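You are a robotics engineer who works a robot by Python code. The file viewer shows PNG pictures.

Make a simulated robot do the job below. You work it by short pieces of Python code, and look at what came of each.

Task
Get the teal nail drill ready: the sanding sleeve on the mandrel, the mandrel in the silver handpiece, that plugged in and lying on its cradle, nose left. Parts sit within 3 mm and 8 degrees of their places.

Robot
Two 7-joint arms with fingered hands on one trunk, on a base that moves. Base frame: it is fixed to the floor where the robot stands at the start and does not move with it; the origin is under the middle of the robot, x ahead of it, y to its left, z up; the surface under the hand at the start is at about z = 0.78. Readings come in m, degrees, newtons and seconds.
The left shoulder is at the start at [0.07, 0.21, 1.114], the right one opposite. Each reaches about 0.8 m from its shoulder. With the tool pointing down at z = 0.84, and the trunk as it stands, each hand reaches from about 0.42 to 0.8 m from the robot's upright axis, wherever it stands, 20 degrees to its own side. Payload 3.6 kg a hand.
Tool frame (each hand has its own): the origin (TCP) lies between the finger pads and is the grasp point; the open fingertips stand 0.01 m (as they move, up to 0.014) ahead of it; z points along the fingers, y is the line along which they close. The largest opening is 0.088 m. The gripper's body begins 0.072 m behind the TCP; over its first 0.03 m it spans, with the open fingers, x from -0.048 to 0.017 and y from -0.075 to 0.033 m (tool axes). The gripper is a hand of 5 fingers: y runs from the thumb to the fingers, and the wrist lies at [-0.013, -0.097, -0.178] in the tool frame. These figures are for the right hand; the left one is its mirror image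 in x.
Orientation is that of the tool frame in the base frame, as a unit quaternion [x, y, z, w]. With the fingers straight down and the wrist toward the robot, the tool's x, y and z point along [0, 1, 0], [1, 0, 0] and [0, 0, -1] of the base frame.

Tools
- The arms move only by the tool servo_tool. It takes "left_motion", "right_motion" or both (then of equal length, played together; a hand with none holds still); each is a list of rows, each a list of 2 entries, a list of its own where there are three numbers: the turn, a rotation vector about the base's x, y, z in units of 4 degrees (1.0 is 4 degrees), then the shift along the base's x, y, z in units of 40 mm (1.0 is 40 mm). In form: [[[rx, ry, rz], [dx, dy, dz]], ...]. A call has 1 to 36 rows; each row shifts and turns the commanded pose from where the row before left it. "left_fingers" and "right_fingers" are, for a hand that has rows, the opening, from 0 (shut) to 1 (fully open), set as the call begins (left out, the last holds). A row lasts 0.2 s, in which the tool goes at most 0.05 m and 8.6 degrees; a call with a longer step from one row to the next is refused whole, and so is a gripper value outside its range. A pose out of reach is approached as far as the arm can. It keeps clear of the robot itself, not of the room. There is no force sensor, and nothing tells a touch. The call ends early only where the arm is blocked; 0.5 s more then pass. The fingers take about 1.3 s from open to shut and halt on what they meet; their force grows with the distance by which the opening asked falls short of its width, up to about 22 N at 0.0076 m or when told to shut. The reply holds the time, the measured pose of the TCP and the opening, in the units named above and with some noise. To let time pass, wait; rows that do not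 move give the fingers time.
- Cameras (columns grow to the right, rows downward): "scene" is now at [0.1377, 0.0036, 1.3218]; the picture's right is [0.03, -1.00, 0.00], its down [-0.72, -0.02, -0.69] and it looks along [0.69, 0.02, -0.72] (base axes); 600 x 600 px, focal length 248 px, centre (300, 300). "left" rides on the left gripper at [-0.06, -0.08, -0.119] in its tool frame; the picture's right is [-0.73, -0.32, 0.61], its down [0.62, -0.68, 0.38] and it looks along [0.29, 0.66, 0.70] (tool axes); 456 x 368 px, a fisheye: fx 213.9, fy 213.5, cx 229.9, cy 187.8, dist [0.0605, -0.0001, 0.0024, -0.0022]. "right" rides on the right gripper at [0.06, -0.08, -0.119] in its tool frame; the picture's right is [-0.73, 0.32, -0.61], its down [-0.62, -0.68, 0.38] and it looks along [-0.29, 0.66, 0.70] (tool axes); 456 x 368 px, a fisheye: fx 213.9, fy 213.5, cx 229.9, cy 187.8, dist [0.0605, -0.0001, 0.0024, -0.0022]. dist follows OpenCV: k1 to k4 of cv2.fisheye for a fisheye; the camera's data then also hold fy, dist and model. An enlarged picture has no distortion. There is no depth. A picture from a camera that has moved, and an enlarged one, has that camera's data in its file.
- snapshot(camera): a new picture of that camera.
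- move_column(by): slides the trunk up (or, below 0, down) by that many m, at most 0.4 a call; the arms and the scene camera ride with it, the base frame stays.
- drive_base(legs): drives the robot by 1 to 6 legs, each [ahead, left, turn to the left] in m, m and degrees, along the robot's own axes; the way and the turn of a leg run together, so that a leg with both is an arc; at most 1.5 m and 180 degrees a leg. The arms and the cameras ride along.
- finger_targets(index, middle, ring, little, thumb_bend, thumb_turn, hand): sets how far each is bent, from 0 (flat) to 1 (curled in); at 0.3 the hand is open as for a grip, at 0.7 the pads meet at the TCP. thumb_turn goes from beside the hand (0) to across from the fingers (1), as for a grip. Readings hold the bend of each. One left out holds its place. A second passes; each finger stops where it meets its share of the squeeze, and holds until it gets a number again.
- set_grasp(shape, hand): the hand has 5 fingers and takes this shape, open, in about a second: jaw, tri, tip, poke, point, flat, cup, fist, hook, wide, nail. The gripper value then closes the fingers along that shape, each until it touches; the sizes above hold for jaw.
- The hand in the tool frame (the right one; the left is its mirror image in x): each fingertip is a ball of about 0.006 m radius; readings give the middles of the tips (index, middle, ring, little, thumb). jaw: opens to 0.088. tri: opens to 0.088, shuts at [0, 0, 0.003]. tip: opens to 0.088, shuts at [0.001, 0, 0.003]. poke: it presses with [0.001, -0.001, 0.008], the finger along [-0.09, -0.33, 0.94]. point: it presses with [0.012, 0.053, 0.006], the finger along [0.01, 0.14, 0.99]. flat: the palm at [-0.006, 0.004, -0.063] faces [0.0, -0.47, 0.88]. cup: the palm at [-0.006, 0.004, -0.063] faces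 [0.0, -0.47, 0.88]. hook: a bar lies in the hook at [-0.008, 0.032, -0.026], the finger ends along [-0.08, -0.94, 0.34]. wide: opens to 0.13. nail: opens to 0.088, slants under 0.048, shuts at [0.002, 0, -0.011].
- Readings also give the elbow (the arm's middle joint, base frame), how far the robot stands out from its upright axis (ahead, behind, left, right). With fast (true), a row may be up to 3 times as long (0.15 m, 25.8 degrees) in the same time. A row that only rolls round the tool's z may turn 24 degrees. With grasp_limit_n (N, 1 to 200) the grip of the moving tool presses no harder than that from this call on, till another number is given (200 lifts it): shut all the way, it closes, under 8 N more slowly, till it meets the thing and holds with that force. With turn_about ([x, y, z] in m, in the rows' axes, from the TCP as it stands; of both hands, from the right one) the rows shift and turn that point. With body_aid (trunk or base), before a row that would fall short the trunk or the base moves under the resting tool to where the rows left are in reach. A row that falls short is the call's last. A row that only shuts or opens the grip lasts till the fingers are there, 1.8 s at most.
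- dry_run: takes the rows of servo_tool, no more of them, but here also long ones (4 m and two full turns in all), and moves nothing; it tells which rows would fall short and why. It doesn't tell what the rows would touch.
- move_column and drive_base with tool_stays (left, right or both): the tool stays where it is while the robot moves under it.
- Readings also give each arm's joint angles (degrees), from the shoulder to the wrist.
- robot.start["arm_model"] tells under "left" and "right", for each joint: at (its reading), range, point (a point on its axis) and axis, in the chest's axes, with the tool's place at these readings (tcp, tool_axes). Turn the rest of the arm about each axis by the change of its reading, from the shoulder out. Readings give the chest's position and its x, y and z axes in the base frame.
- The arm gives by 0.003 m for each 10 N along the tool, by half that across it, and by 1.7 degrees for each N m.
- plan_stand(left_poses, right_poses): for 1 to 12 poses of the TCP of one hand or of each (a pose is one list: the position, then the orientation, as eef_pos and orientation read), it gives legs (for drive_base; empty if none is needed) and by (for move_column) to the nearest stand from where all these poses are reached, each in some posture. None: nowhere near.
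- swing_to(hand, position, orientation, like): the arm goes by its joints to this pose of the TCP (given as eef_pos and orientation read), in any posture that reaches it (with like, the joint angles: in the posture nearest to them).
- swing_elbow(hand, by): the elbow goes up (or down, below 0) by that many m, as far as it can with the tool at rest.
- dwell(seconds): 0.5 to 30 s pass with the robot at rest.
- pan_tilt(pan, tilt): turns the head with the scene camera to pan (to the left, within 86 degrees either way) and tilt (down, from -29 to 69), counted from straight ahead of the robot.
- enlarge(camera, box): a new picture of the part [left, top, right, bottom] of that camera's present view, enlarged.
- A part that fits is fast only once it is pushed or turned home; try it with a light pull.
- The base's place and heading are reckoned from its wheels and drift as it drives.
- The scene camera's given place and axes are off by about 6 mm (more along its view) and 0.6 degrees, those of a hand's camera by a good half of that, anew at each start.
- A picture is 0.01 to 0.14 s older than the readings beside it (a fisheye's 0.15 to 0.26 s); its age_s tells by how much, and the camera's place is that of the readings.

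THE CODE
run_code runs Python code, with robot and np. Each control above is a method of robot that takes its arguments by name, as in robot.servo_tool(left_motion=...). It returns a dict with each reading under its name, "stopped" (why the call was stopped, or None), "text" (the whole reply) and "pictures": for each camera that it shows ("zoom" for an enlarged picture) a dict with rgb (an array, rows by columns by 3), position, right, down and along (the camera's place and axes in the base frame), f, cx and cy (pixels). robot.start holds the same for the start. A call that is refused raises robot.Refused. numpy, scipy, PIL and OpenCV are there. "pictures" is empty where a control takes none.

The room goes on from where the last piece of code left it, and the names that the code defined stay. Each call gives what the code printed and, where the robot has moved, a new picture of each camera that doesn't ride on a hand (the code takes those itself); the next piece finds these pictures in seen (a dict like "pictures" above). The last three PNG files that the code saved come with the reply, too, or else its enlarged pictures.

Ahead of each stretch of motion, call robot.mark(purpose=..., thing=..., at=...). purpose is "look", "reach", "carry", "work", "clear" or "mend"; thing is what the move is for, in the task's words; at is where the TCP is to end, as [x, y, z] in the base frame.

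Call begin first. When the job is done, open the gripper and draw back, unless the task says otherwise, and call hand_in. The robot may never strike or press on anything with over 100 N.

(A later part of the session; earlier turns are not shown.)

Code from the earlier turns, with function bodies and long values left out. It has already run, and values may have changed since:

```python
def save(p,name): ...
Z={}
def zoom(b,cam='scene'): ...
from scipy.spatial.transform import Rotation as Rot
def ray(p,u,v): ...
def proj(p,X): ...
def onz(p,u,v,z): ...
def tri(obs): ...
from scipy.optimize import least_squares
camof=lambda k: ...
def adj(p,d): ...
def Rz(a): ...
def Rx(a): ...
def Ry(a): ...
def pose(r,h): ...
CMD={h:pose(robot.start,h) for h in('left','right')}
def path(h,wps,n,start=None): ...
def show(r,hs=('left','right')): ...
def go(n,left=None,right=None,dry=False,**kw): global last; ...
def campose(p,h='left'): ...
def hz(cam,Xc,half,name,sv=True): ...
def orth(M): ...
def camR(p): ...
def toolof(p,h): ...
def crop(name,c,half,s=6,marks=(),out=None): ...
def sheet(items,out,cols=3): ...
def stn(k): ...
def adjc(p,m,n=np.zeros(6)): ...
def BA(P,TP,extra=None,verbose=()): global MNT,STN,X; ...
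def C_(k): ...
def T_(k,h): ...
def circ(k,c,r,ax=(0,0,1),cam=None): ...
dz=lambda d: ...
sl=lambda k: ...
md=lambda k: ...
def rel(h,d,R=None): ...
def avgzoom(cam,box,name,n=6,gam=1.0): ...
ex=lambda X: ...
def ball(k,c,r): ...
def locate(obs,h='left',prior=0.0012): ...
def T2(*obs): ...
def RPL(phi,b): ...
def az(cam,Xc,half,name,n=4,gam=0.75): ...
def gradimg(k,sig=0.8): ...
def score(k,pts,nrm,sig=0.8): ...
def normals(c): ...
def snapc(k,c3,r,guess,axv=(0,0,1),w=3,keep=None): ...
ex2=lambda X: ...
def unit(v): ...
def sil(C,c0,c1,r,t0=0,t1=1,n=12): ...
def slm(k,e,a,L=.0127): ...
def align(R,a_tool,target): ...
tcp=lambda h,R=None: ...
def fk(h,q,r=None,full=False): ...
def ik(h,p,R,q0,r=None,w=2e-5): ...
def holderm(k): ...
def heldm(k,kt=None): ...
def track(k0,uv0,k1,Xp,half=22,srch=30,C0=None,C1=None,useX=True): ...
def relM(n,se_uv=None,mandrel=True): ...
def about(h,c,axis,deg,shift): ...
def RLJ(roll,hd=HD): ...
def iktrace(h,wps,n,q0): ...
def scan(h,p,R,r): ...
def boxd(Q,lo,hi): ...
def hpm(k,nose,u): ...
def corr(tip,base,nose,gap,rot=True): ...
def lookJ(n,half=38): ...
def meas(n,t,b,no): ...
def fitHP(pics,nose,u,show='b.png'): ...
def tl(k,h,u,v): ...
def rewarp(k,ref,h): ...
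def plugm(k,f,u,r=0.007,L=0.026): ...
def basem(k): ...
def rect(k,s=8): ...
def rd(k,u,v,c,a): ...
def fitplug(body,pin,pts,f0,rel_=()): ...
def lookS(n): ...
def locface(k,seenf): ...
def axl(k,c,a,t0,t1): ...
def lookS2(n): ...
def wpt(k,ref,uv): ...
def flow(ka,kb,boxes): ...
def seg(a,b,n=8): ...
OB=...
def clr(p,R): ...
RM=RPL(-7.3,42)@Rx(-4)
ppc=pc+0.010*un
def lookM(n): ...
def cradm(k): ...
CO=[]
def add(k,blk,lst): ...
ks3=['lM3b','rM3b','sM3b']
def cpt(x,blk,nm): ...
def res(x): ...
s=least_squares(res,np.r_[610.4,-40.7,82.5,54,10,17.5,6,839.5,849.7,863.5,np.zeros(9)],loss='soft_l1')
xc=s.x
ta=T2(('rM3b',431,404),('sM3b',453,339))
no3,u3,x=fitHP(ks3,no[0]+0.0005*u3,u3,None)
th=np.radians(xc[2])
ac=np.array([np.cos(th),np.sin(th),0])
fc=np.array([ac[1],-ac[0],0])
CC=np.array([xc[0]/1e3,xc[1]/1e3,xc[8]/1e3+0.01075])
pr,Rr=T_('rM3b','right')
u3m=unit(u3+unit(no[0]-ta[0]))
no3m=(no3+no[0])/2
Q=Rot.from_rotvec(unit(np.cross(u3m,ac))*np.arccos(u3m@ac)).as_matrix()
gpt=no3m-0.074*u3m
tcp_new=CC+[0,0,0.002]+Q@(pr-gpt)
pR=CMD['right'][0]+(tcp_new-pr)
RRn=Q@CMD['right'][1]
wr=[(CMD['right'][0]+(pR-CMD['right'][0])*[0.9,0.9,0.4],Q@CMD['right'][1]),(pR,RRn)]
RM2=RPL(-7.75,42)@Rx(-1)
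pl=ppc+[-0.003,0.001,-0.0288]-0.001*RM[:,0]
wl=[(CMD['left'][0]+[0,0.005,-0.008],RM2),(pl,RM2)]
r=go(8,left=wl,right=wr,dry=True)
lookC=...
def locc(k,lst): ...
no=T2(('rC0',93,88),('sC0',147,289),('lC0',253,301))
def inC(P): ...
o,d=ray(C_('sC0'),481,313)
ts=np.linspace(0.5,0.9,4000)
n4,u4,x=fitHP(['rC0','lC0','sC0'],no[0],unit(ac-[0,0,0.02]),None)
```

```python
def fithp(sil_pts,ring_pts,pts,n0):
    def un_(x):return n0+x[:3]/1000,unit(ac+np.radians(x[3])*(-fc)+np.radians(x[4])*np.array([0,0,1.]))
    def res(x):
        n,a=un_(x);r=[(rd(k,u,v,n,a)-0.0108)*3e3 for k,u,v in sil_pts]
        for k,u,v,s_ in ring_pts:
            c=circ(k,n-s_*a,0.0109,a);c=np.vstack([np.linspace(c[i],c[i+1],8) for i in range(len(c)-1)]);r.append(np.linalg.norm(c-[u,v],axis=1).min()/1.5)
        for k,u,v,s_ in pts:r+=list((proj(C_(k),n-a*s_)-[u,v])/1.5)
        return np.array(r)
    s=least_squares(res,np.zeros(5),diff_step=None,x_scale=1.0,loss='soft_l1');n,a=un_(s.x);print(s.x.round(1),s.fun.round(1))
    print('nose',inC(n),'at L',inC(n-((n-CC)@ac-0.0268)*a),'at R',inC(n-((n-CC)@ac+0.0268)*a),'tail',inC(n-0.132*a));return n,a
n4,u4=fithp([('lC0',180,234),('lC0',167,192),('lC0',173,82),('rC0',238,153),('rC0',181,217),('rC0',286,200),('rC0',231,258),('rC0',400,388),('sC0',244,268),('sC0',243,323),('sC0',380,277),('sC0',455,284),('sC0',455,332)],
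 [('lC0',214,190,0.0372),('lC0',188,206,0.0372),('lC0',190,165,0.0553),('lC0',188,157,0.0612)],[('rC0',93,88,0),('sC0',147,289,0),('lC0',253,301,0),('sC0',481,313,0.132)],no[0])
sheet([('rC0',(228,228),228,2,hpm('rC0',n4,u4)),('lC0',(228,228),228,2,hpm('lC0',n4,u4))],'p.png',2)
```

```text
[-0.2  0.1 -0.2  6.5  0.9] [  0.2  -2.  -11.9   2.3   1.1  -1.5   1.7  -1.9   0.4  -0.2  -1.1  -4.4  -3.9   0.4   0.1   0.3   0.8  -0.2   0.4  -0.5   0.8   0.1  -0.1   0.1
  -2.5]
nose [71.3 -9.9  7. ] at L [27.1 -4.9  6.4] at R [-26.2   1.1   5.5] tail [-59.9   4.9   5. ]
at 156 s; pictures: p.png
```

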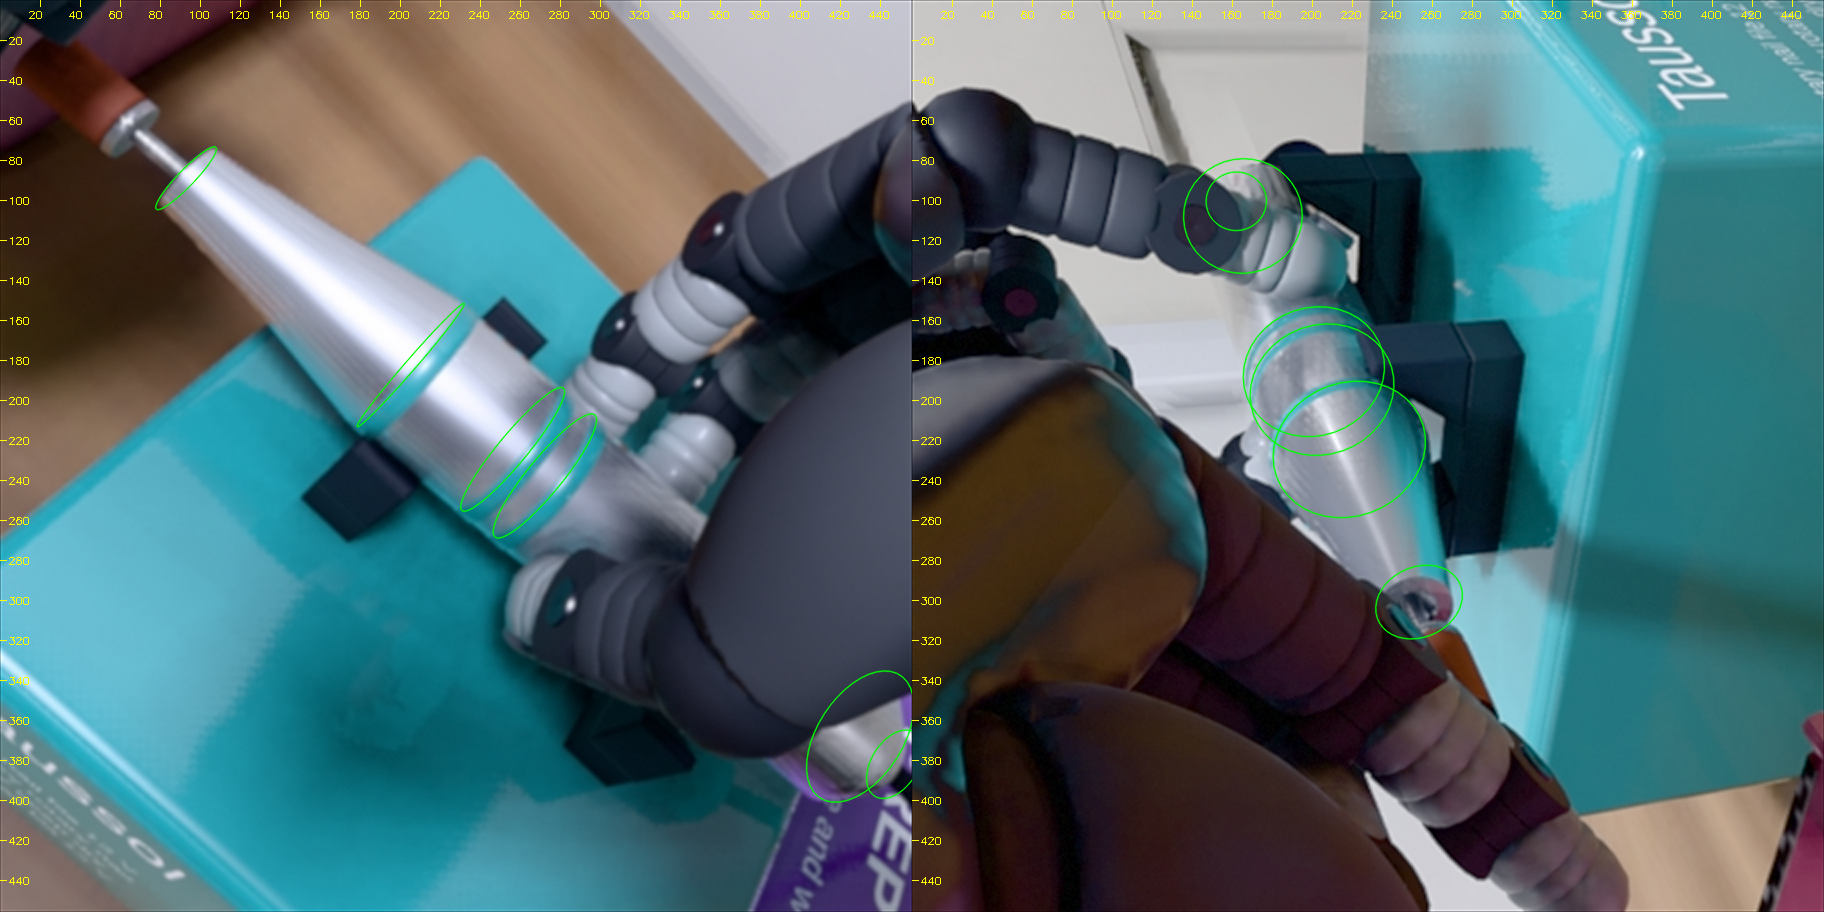

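```python
pr,Rr=T_('rC0','right');gpt=n4-0.074*u4
Q=Rot.from_rotvec(unit(np.cross(u4,ac))*np.arccos(u4@ac)).as_matrix()
tcp_new=CC+[0,0,-0.0008]+Q@(pr-gpt);d=tcp_new-pr;print(d)
RRn=Q@CMD['right'][1]
go(5,right=[rel('right',d*[0.9,0.9,0.35],RRn),rel('right',d,RRn)])
last=robot.dwell(seconds=0.5);print(last['right_fingertips'])
lookC(1)
```

```text
[ 0.002   0.0016 -0.0067]
t 157.5 stopped None
right [ 0.6113 -0.0391  0.8633] err mm [0.6 0.7 2.5] deg [-0.16  0.21  0.01] gap 0.015 q [102.5, 17.7, -121.4, 87.5, 62.1, -52.2, 90.6]
[[0.0069, 0.0128, 0.0034], [-0.0091, 0.0109, 0.0027], [-0.0209, -0.0045, -0.0543], [-0.0316, -0.0058, -0.0592], [0.0004, -0.016, 0.0021]]
at 158 s; pictures: scene, C1.png
```

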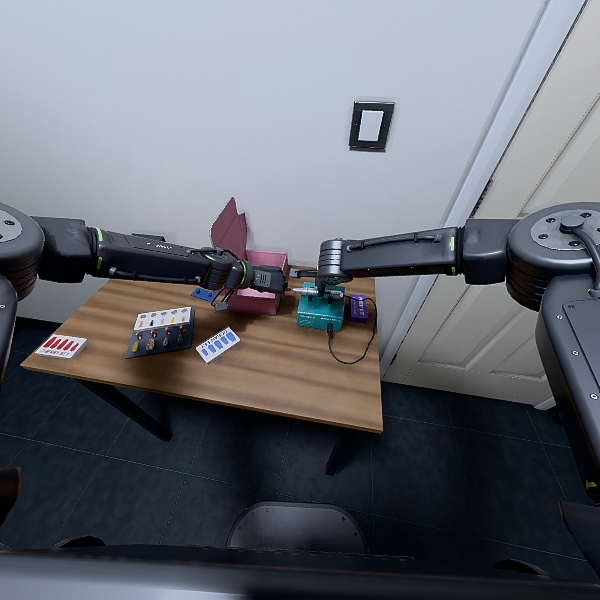

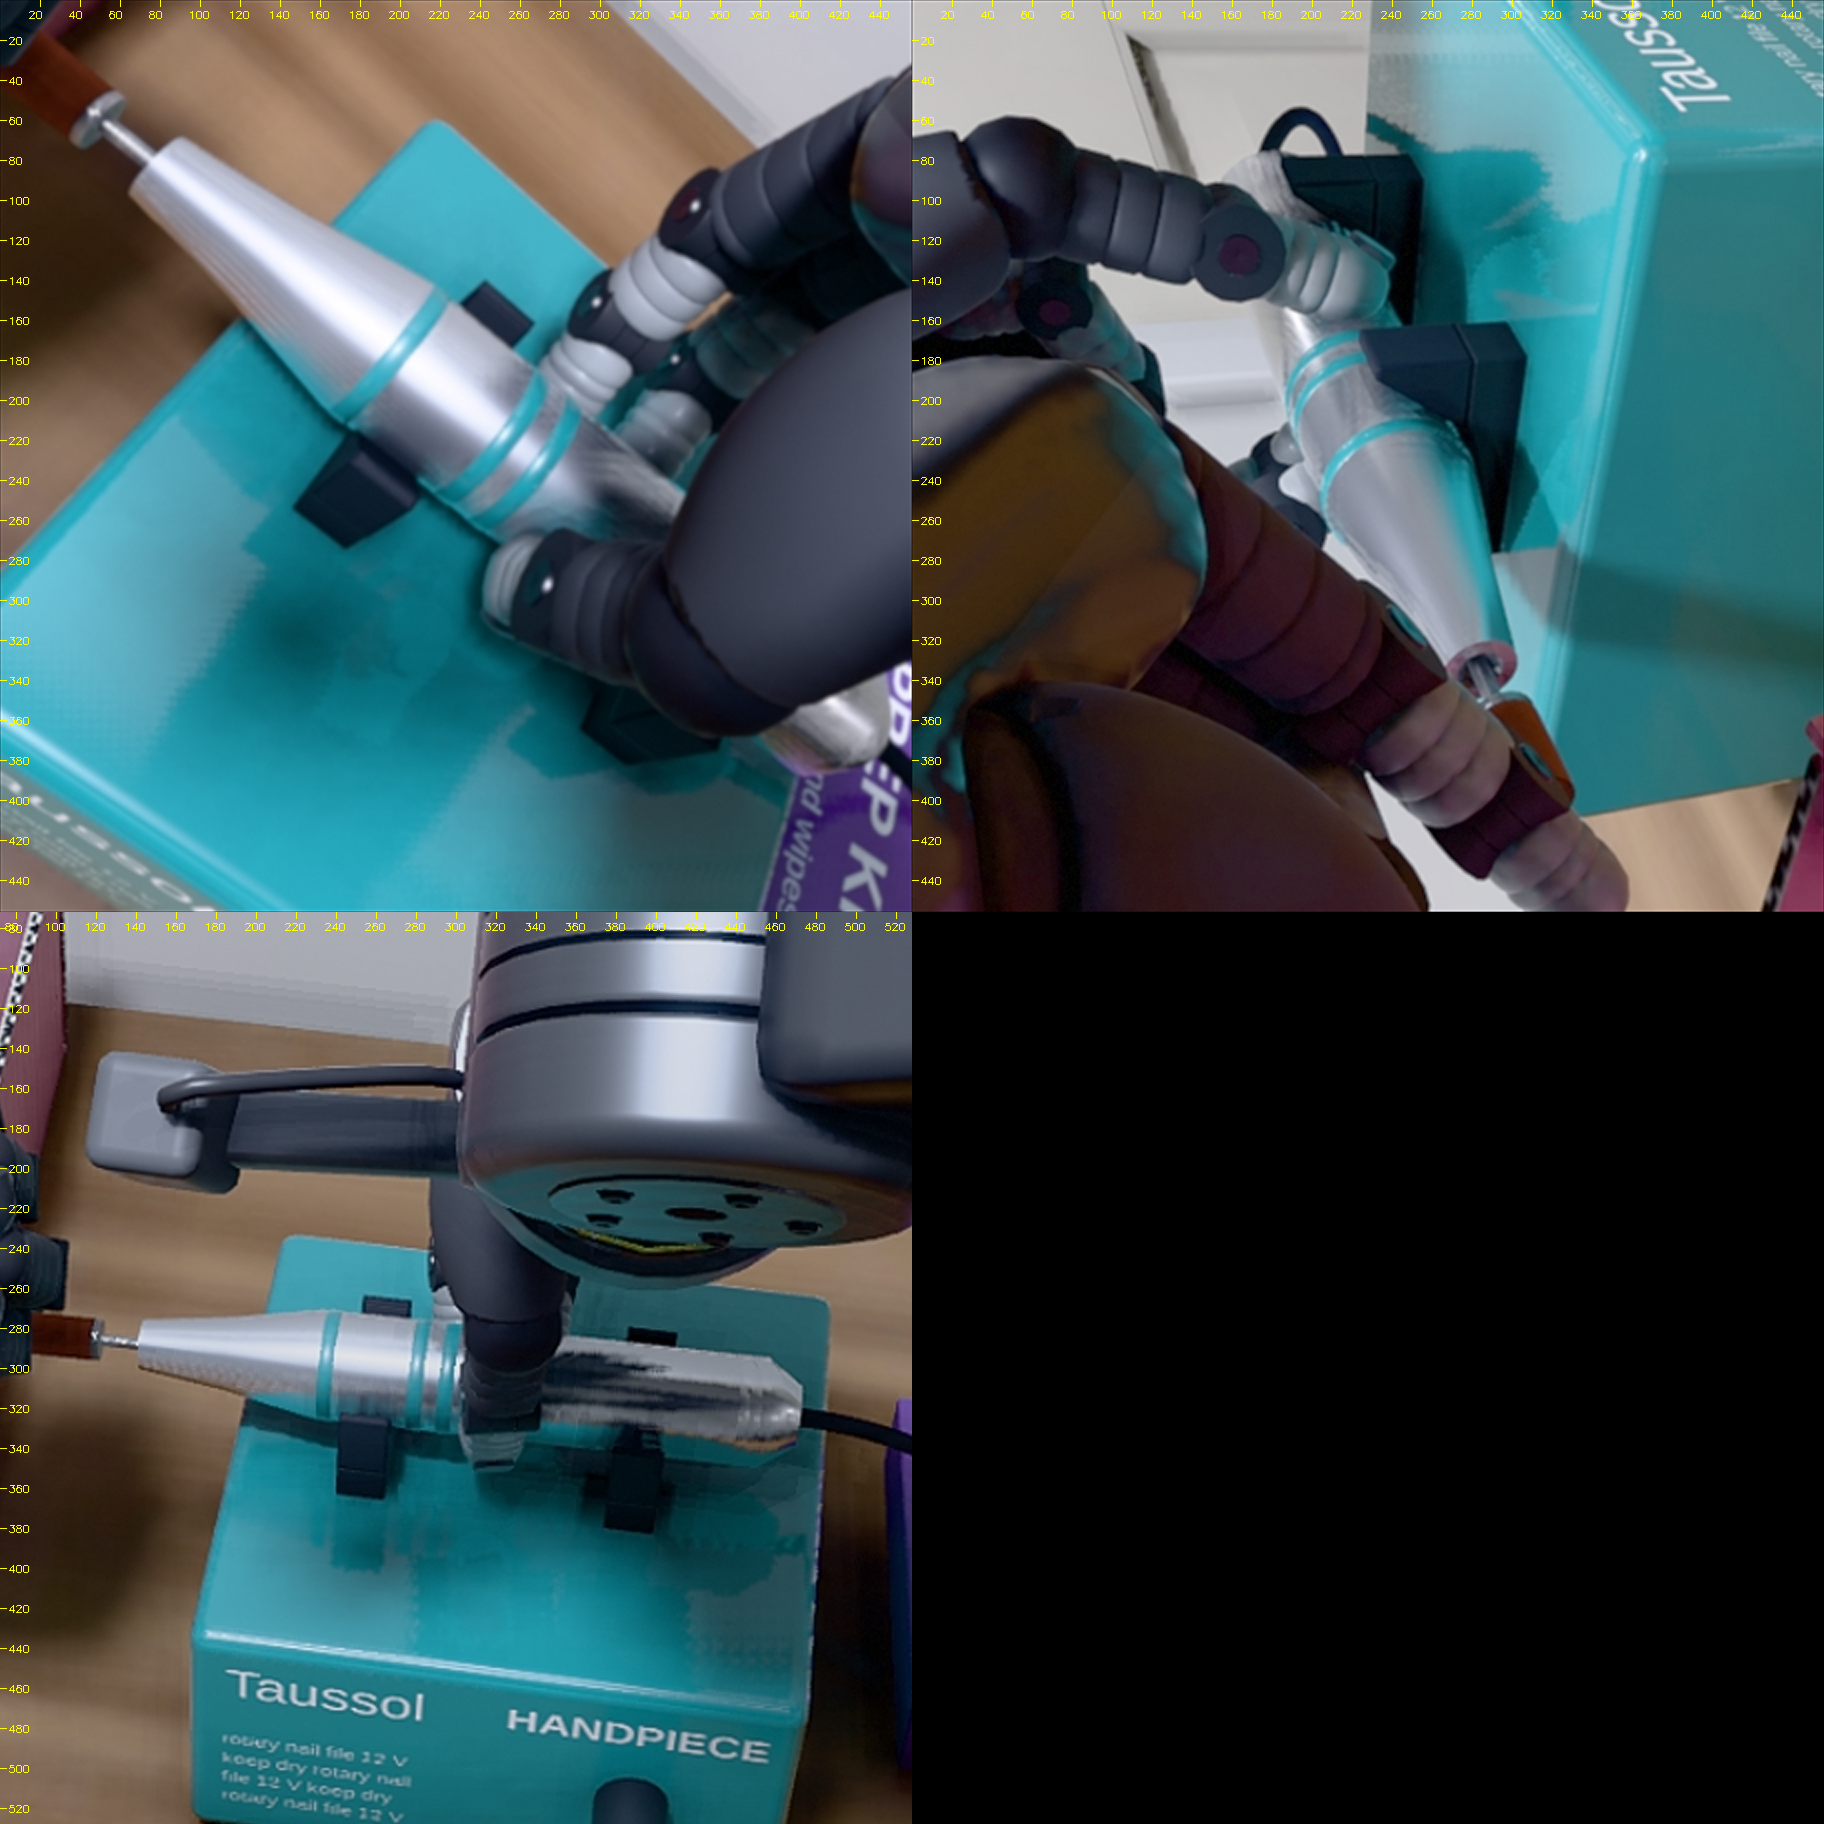

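```python
locc('rC1',[(1,'FL0',(147,253)),(1,'FR0',(173,274)),(1,'FLH',(180,224)),(1,'FRH',(207,245)),(1,'BLH',(243,141)),(1,'BRH',(267,162)),(-1,'FL0',(291,364)),(-1,'FR0',(316,382))])
locc('lC1',[(1,'FRH',(223,168)),(1,'FLH',(231,184)),(1,'FL0',(307,179)),(1,'BL0',(299,274)),(1,'fLV',(268,209)),(-1,'FL0',(256,91))])
STN[stn('sC1')]=STN[stn('sC0')].copy()
n5,u5=fithp([('lC1',205,252),('lC1',188,198),('rC1',224,144),('rC1',166,208),('rC1',268,186),('rC1',215,246),('sC1',238,271),('sC1',234,325),('sC1',380,285),('sC1',440,293)],
 [('lC1',244,210,0.0372),('lC1',215,224,0.0372),('lC1',212,178,0.0553),('lC1',210,169,0.0612)],[('rC1',77,83,0),('sC1',142,288,0),('lC1',286,335,0),('sC1',472,324,0.132)],CC+0.074*ac)
en5=n5+0.0232*u5
p,R=T_('lC1','left');print(p,R.T@(en5-p),R.T@u5)
p,R=toolof(adjc(Z['lC1'],np.zeros(6)),'left');o=Z['lC1'];print('without station',p,R.T@(en5-p))
az('left',en5-0.005*ac,34,'lM4',n=3,gam=0.7);az('right',en5-0.010*ac,34,'rM4',n=3,gam=0.8);az('scene',en5-0.02*ac,30,'sM4',n=3)
p,R=T_('lM4','left');tip=p+R@[-0.0005,0.0087,0.0035]
sheet([(k,(228,228) if k[0]!='s' else (300,300),228,2,[ball(k,tip,0.006),circ(k,en5,0.004,u5),circ(k,n5,0.0052,u5),axl(k,en5,u5,-0.03,0.016)]) for k in('lM4','rM4','sM4')],'q.png',2)
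```

```text
station [-0.1 -0.7  0.3] res [ 0.2 -1.5  0.9 -1.6 -1.7  2.8  0.5  5.   0.9 -2.1  1.2 -1.9 -0.3 -1.1 -1.5 -0.9]
station [0.5 3.1 1.1] res [-0.4 -2.1 -0.1  0.  -0.6 -0.6 -5.2 -0.   6.7  3.9 -0.8 -1. ]
[-1.1  0.6 -0.8 -0.2 -1.6] [ 0.2 -4.2  2.8  0.6 -0.5  0.2  0.4 -0.4  1.7 -0.3  0.8  1.1  0.9  1.2 -0.2 -1.2  0.4  0.2 -0.4 -1.8  0.8  0. ]
nose [74.4 -1.2 -0.8] at L [26.8 -1.4  0.5] at R [-26.8  -1.6   2. ] tail [-57.5  -1.7   2.9]
[0.6205 0.0811 0.8662] [-0.0001  0.0243  0.007 ] [-0.0171 -0.9998  0.0057]
without station [0.62  0.078 0.865] [0.0008 0.0212 0.0061]
at 158 s; pictures: q.png
```

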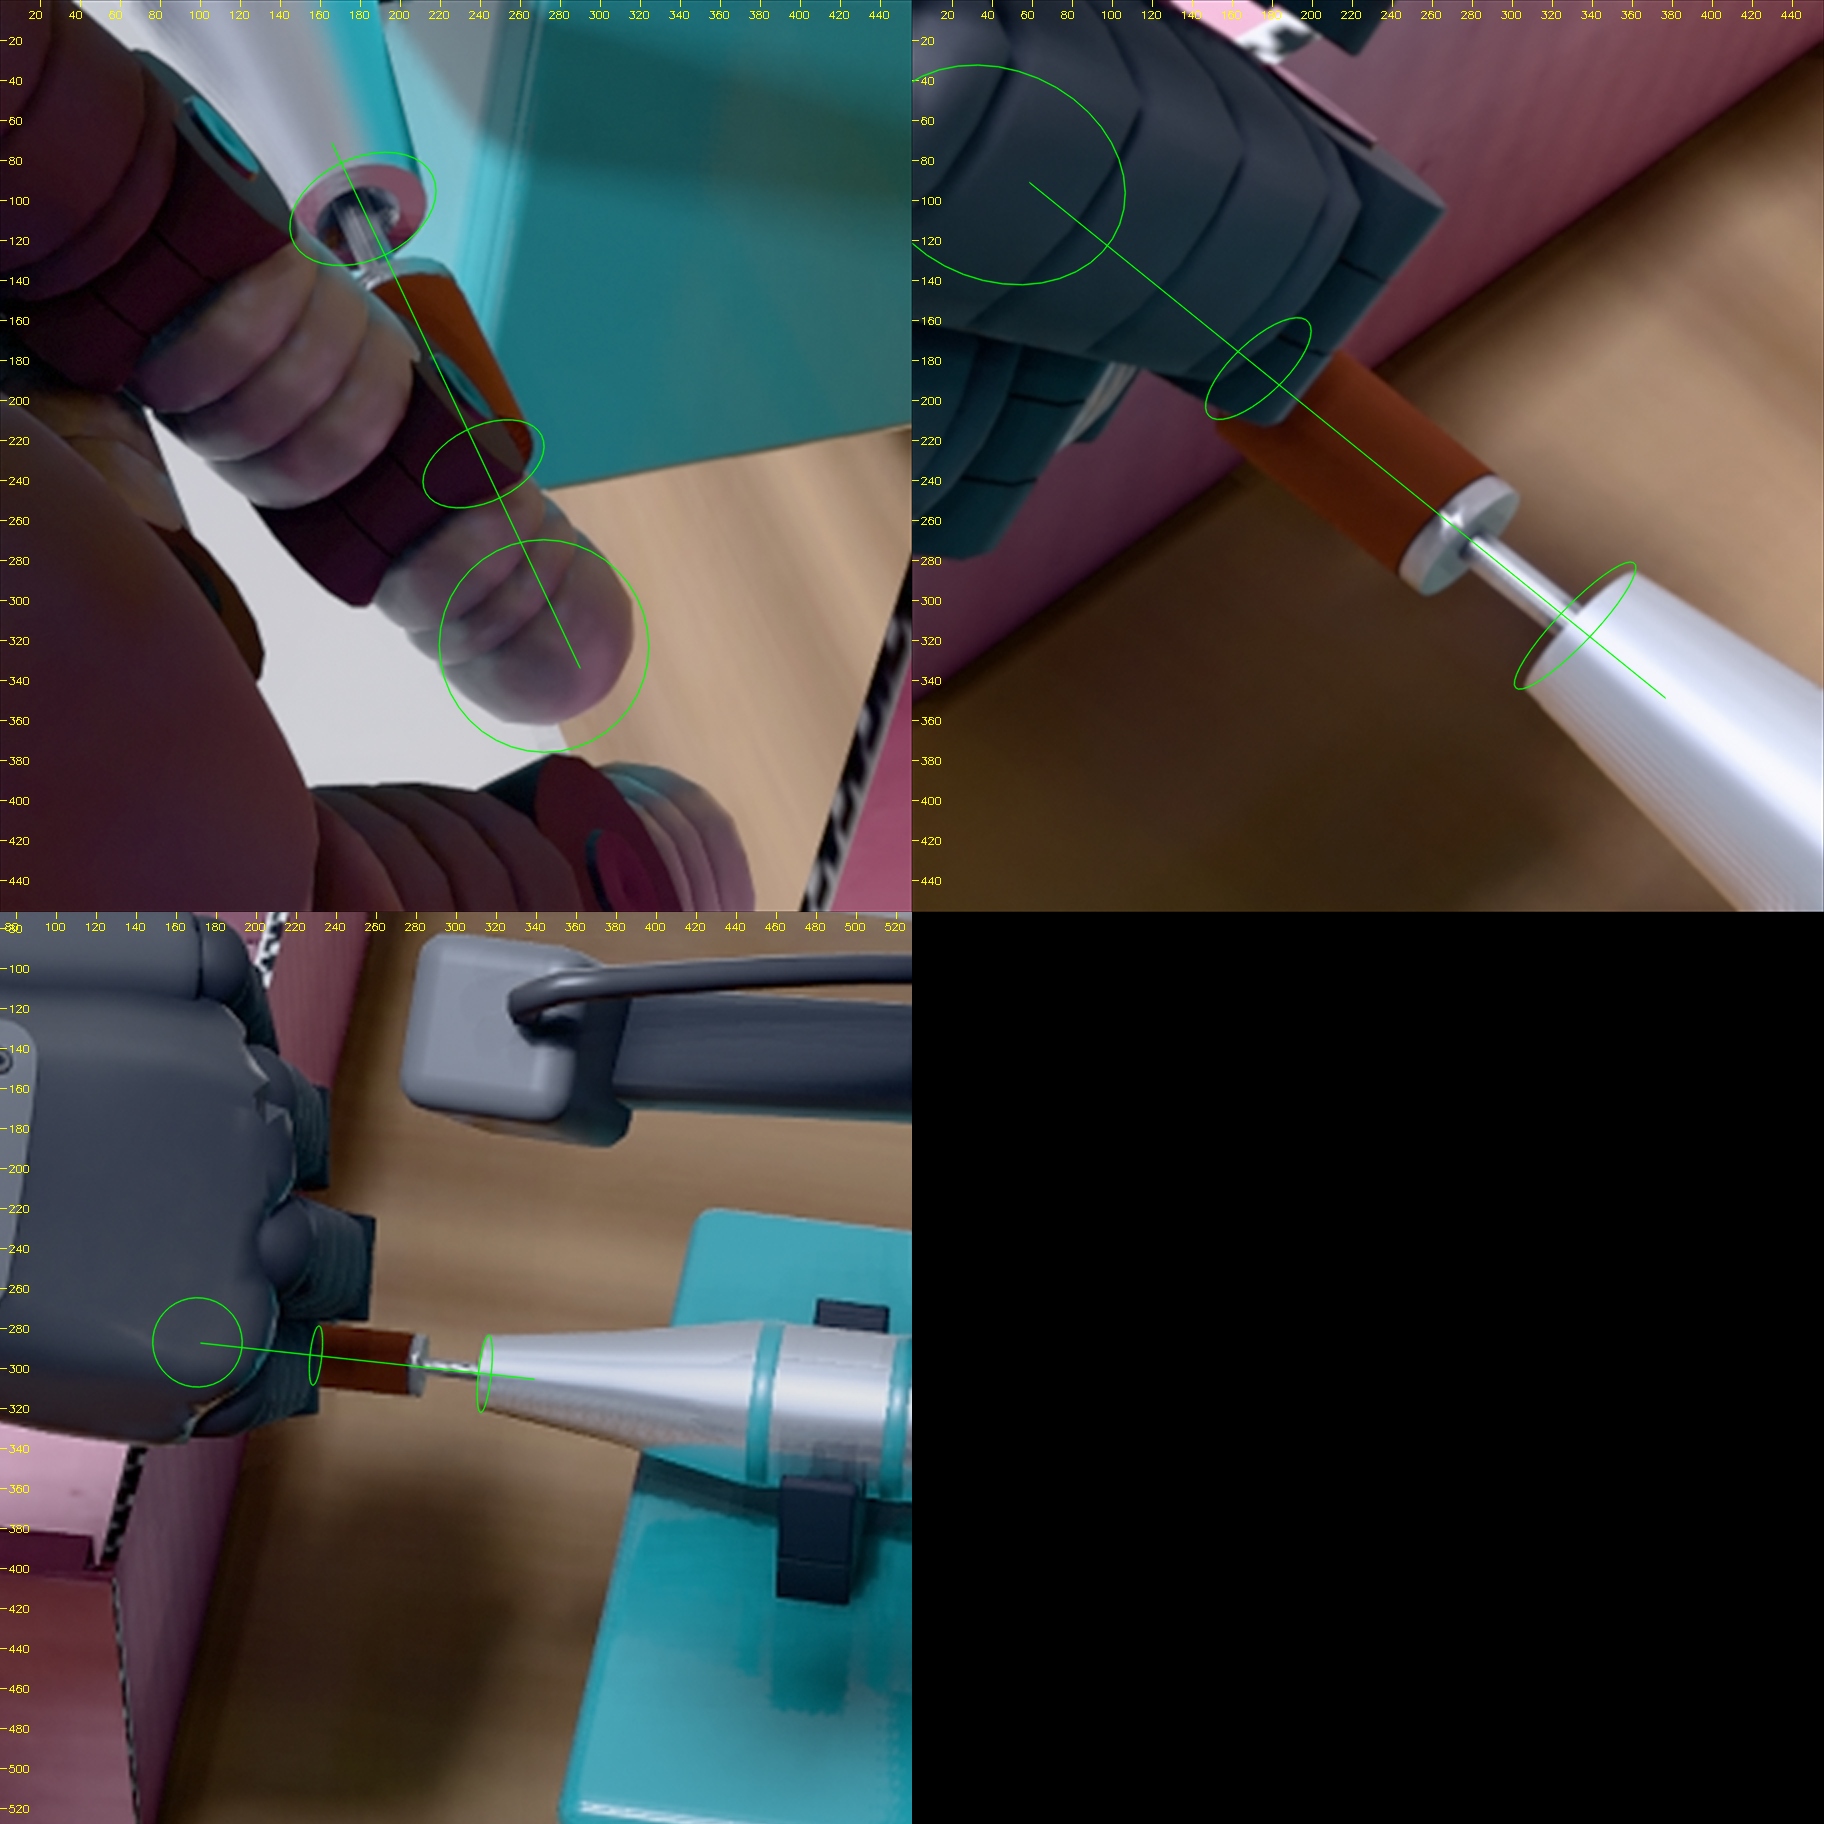

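```python
zt=RM2[:,2]
robot.mark(purpose='work',thing='mandrel (press home)',at=list(CMD['left'][0]-0.021*ac+0.0045*zt))
wr=[about('right',CC+0.0268*ac+(CMD['right'][0]-pose(last,'right')[0]),fc,1.2,[0,0,-0.0005])]
go(6,left=[rel('left',-0.006*ac+0.0045*zt),rel('left',-0.017*ac+0.0045*zt)],right=wr)
print(last['left_fingertips'],last['right_fingertips'])
ME=en5.copy();lookM(5)
```

```text
t 159.7 stopped None
left [0.6222 0.0644 0.8621] err mm [-0.3  3.6 -0.7] deg [-0.02 -0.11  0.15] gap 0.0021 q [104.7, 28.4, -134.9, 88.0, 17.1, 6.7, 29.7]
right [ 0.6133 -0.0391  0.8624] err mm [2.6 0.7 2.6] deg [ 0.01 -0.23 -0.01] gap 0.016 q [102.4, 18.3, -122.2, 88.1, 60.6, -50.6, 92.6]
[[-0.0017, 0.0029, 0.0031], [0.0076, -0.0031, -0.0391], [0.0211, -0.006, -0.0466], [0.0313, -0.0071, -0.052], [-0.0005, -0.0085, 0.0032]] [[0.005, 0.012, 0.0019], [-0.0085, 0.0126, 0.0023], [-0.0209, -0.0045, -0.0543], [-0.0316, -0.0058, -0.0592], [-0.001, -0.0163, 0.0016]]
at 160 s; pictures: scene, M5.png
```

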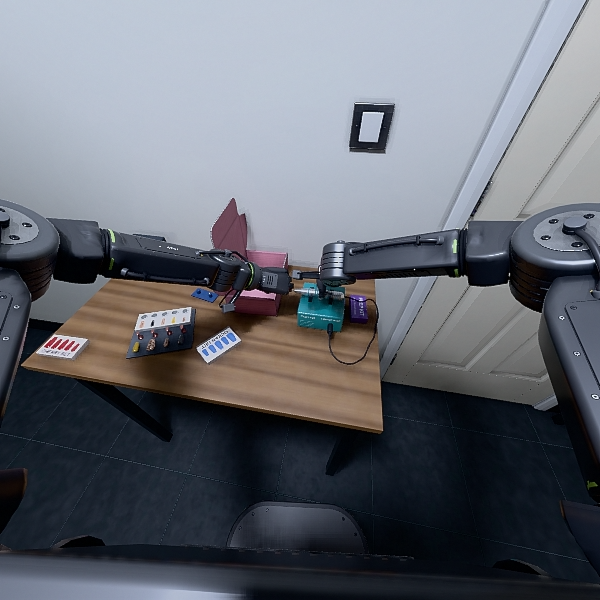

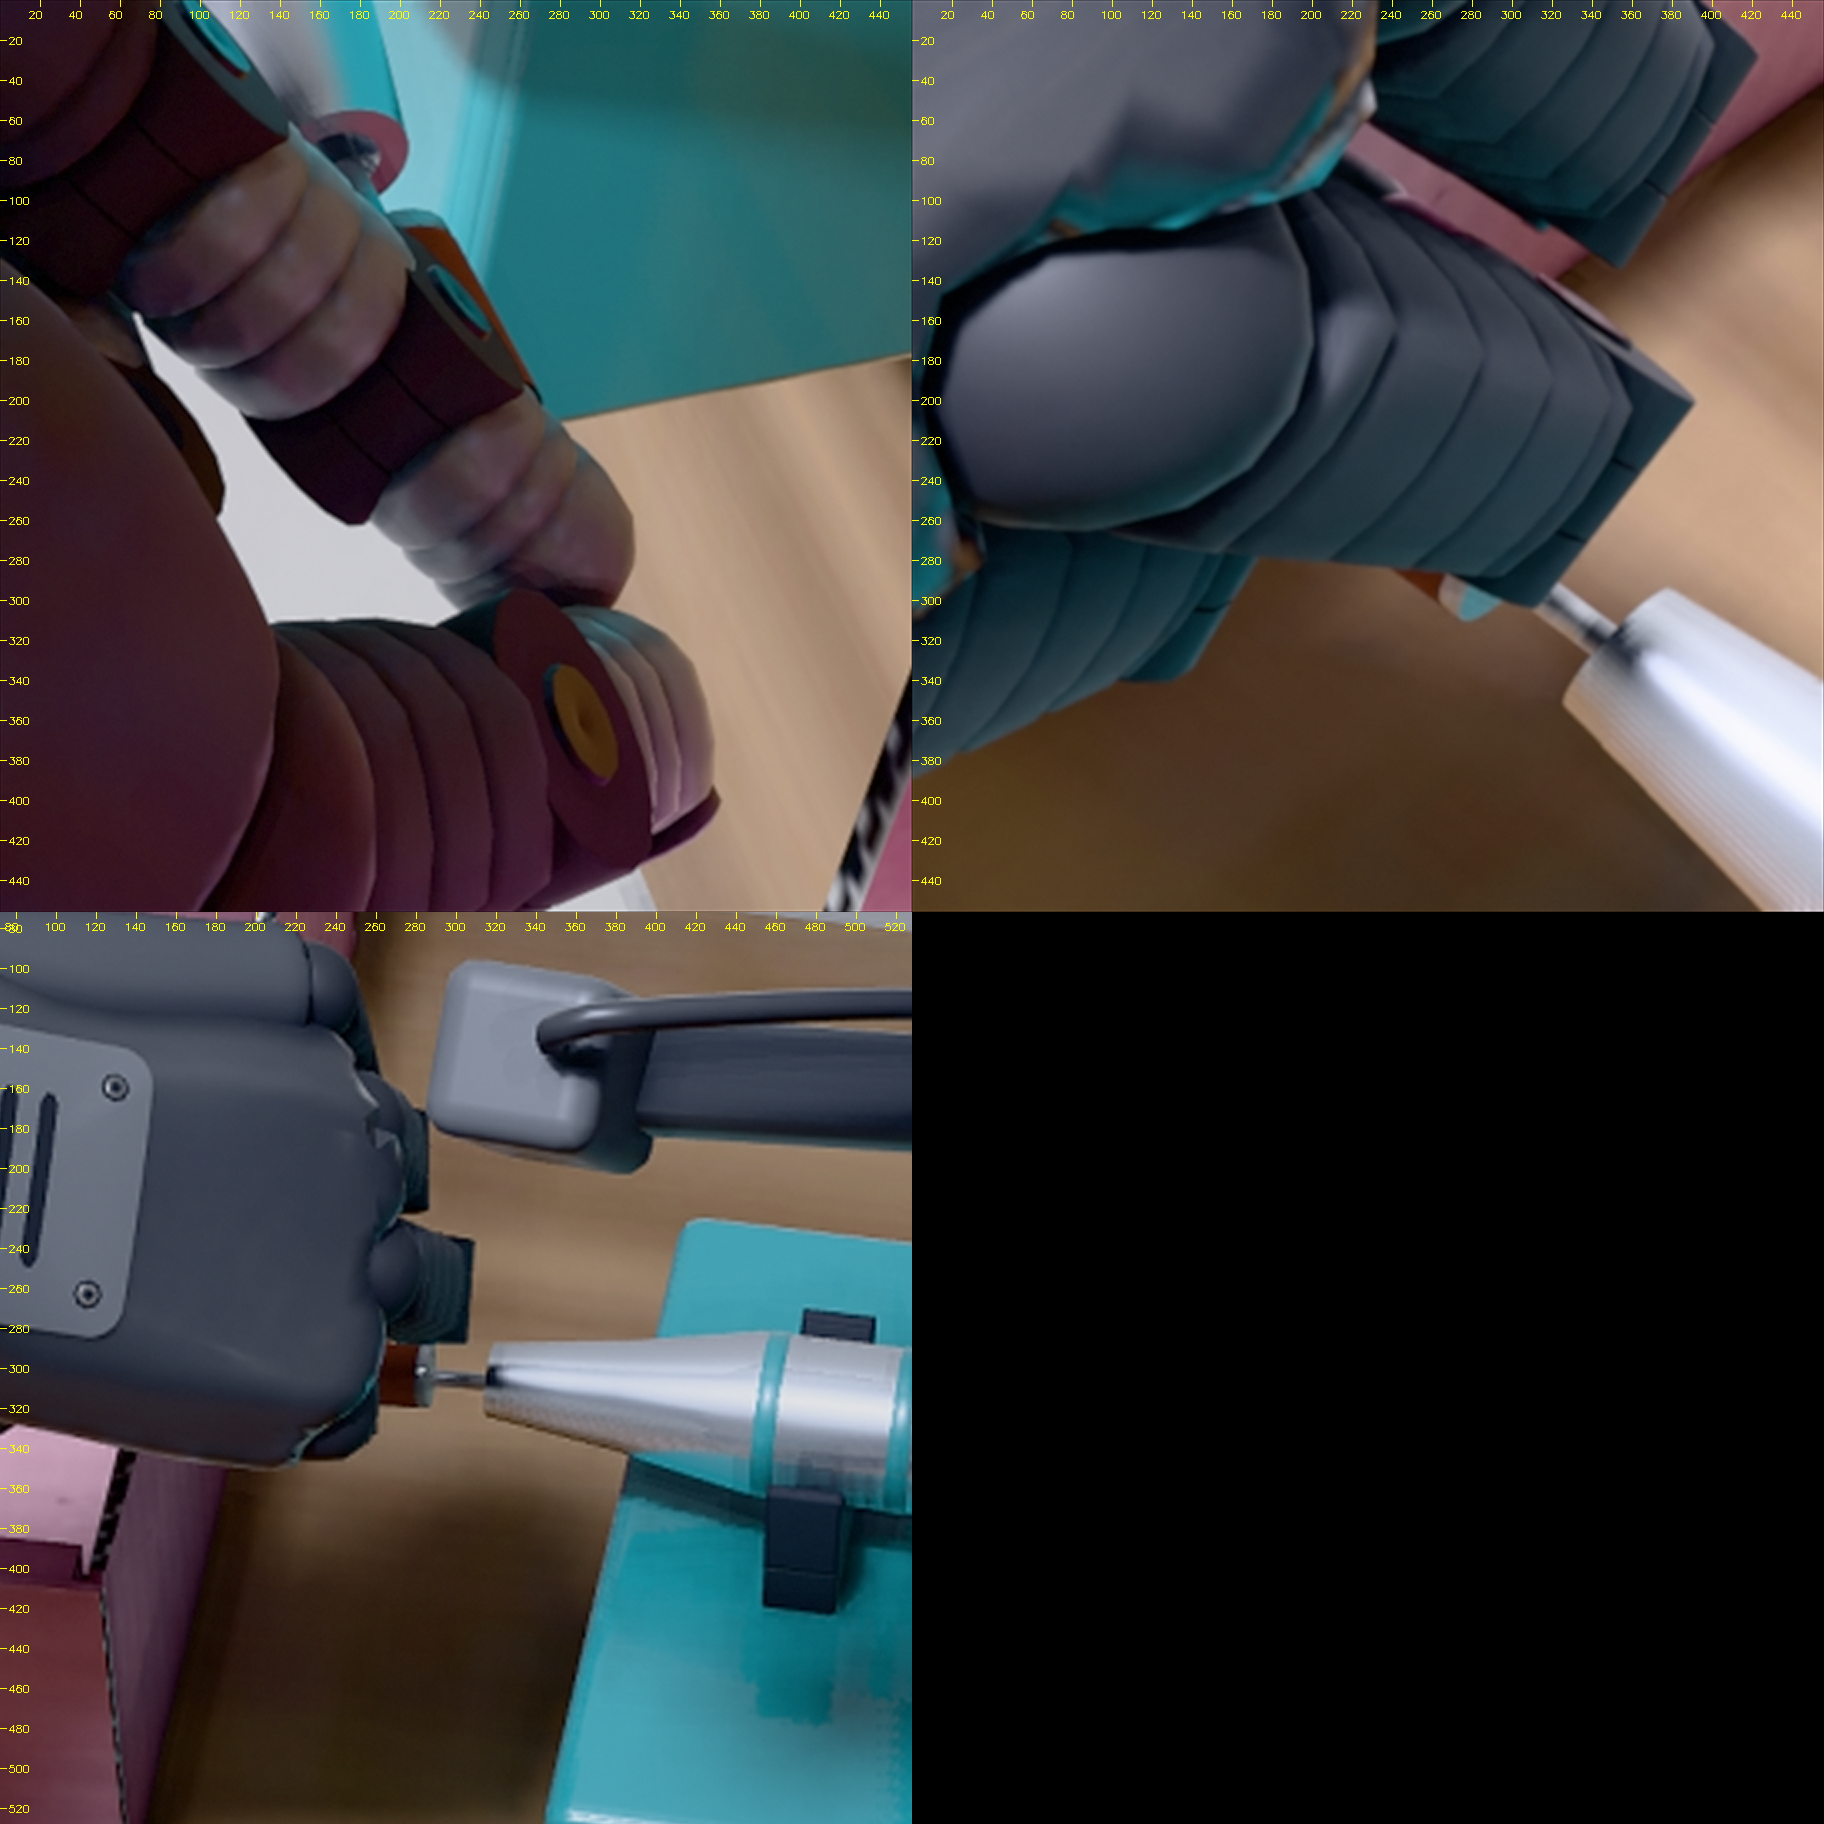

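```python
go(2,left=[rel('left',-0.0035*ac)])
show(last,['right']);print(last['left_fingertips'],last['right_fingertips'])
lookM(6)
sheet([(k,(300,303),45,10) for k in('sM4','sM5','sM6')],'r.png',2)
```

```text
t 160.8 stopped None
left [0.6216 0.0613 0.8617] err mm [-0.4  4.  -1.1] deg [-0.02 -0.11  0.15] gap 0.0052 q [104.6, 28.2, -134.8, 88.1, 17.2, 6.4, 29.7]
t 160.8 stopped None
right [ 0.6127 -0.041   0.8626] err mm [ 2.  -1.2  2.8] deg [-0.23 -0.3  -0.26] gap 0.0153 q [102.4, 18.4, -122.2, 88.1, 60.7, -50.7, 92.6]
[[-0.0011, 0.0051, 0.0027], [0.0076, -0.0031, -0.0391], [0.0211, -0.006, -0.0466], [0.0313, -0.0071, -0.052], [-0.0005, -0.0085, 0.0032]] [[0.0066, 0.0122, 0.0027], [-0.0069, 0.012, 0.0033], [-0.0209, -0.0045, -0.0543], [-0.0316, -0.0058, -0.0592], [-0.0022, -0.0171, 0.0026]]
at 161 s; pictures: scene, M6.png, r.png
```

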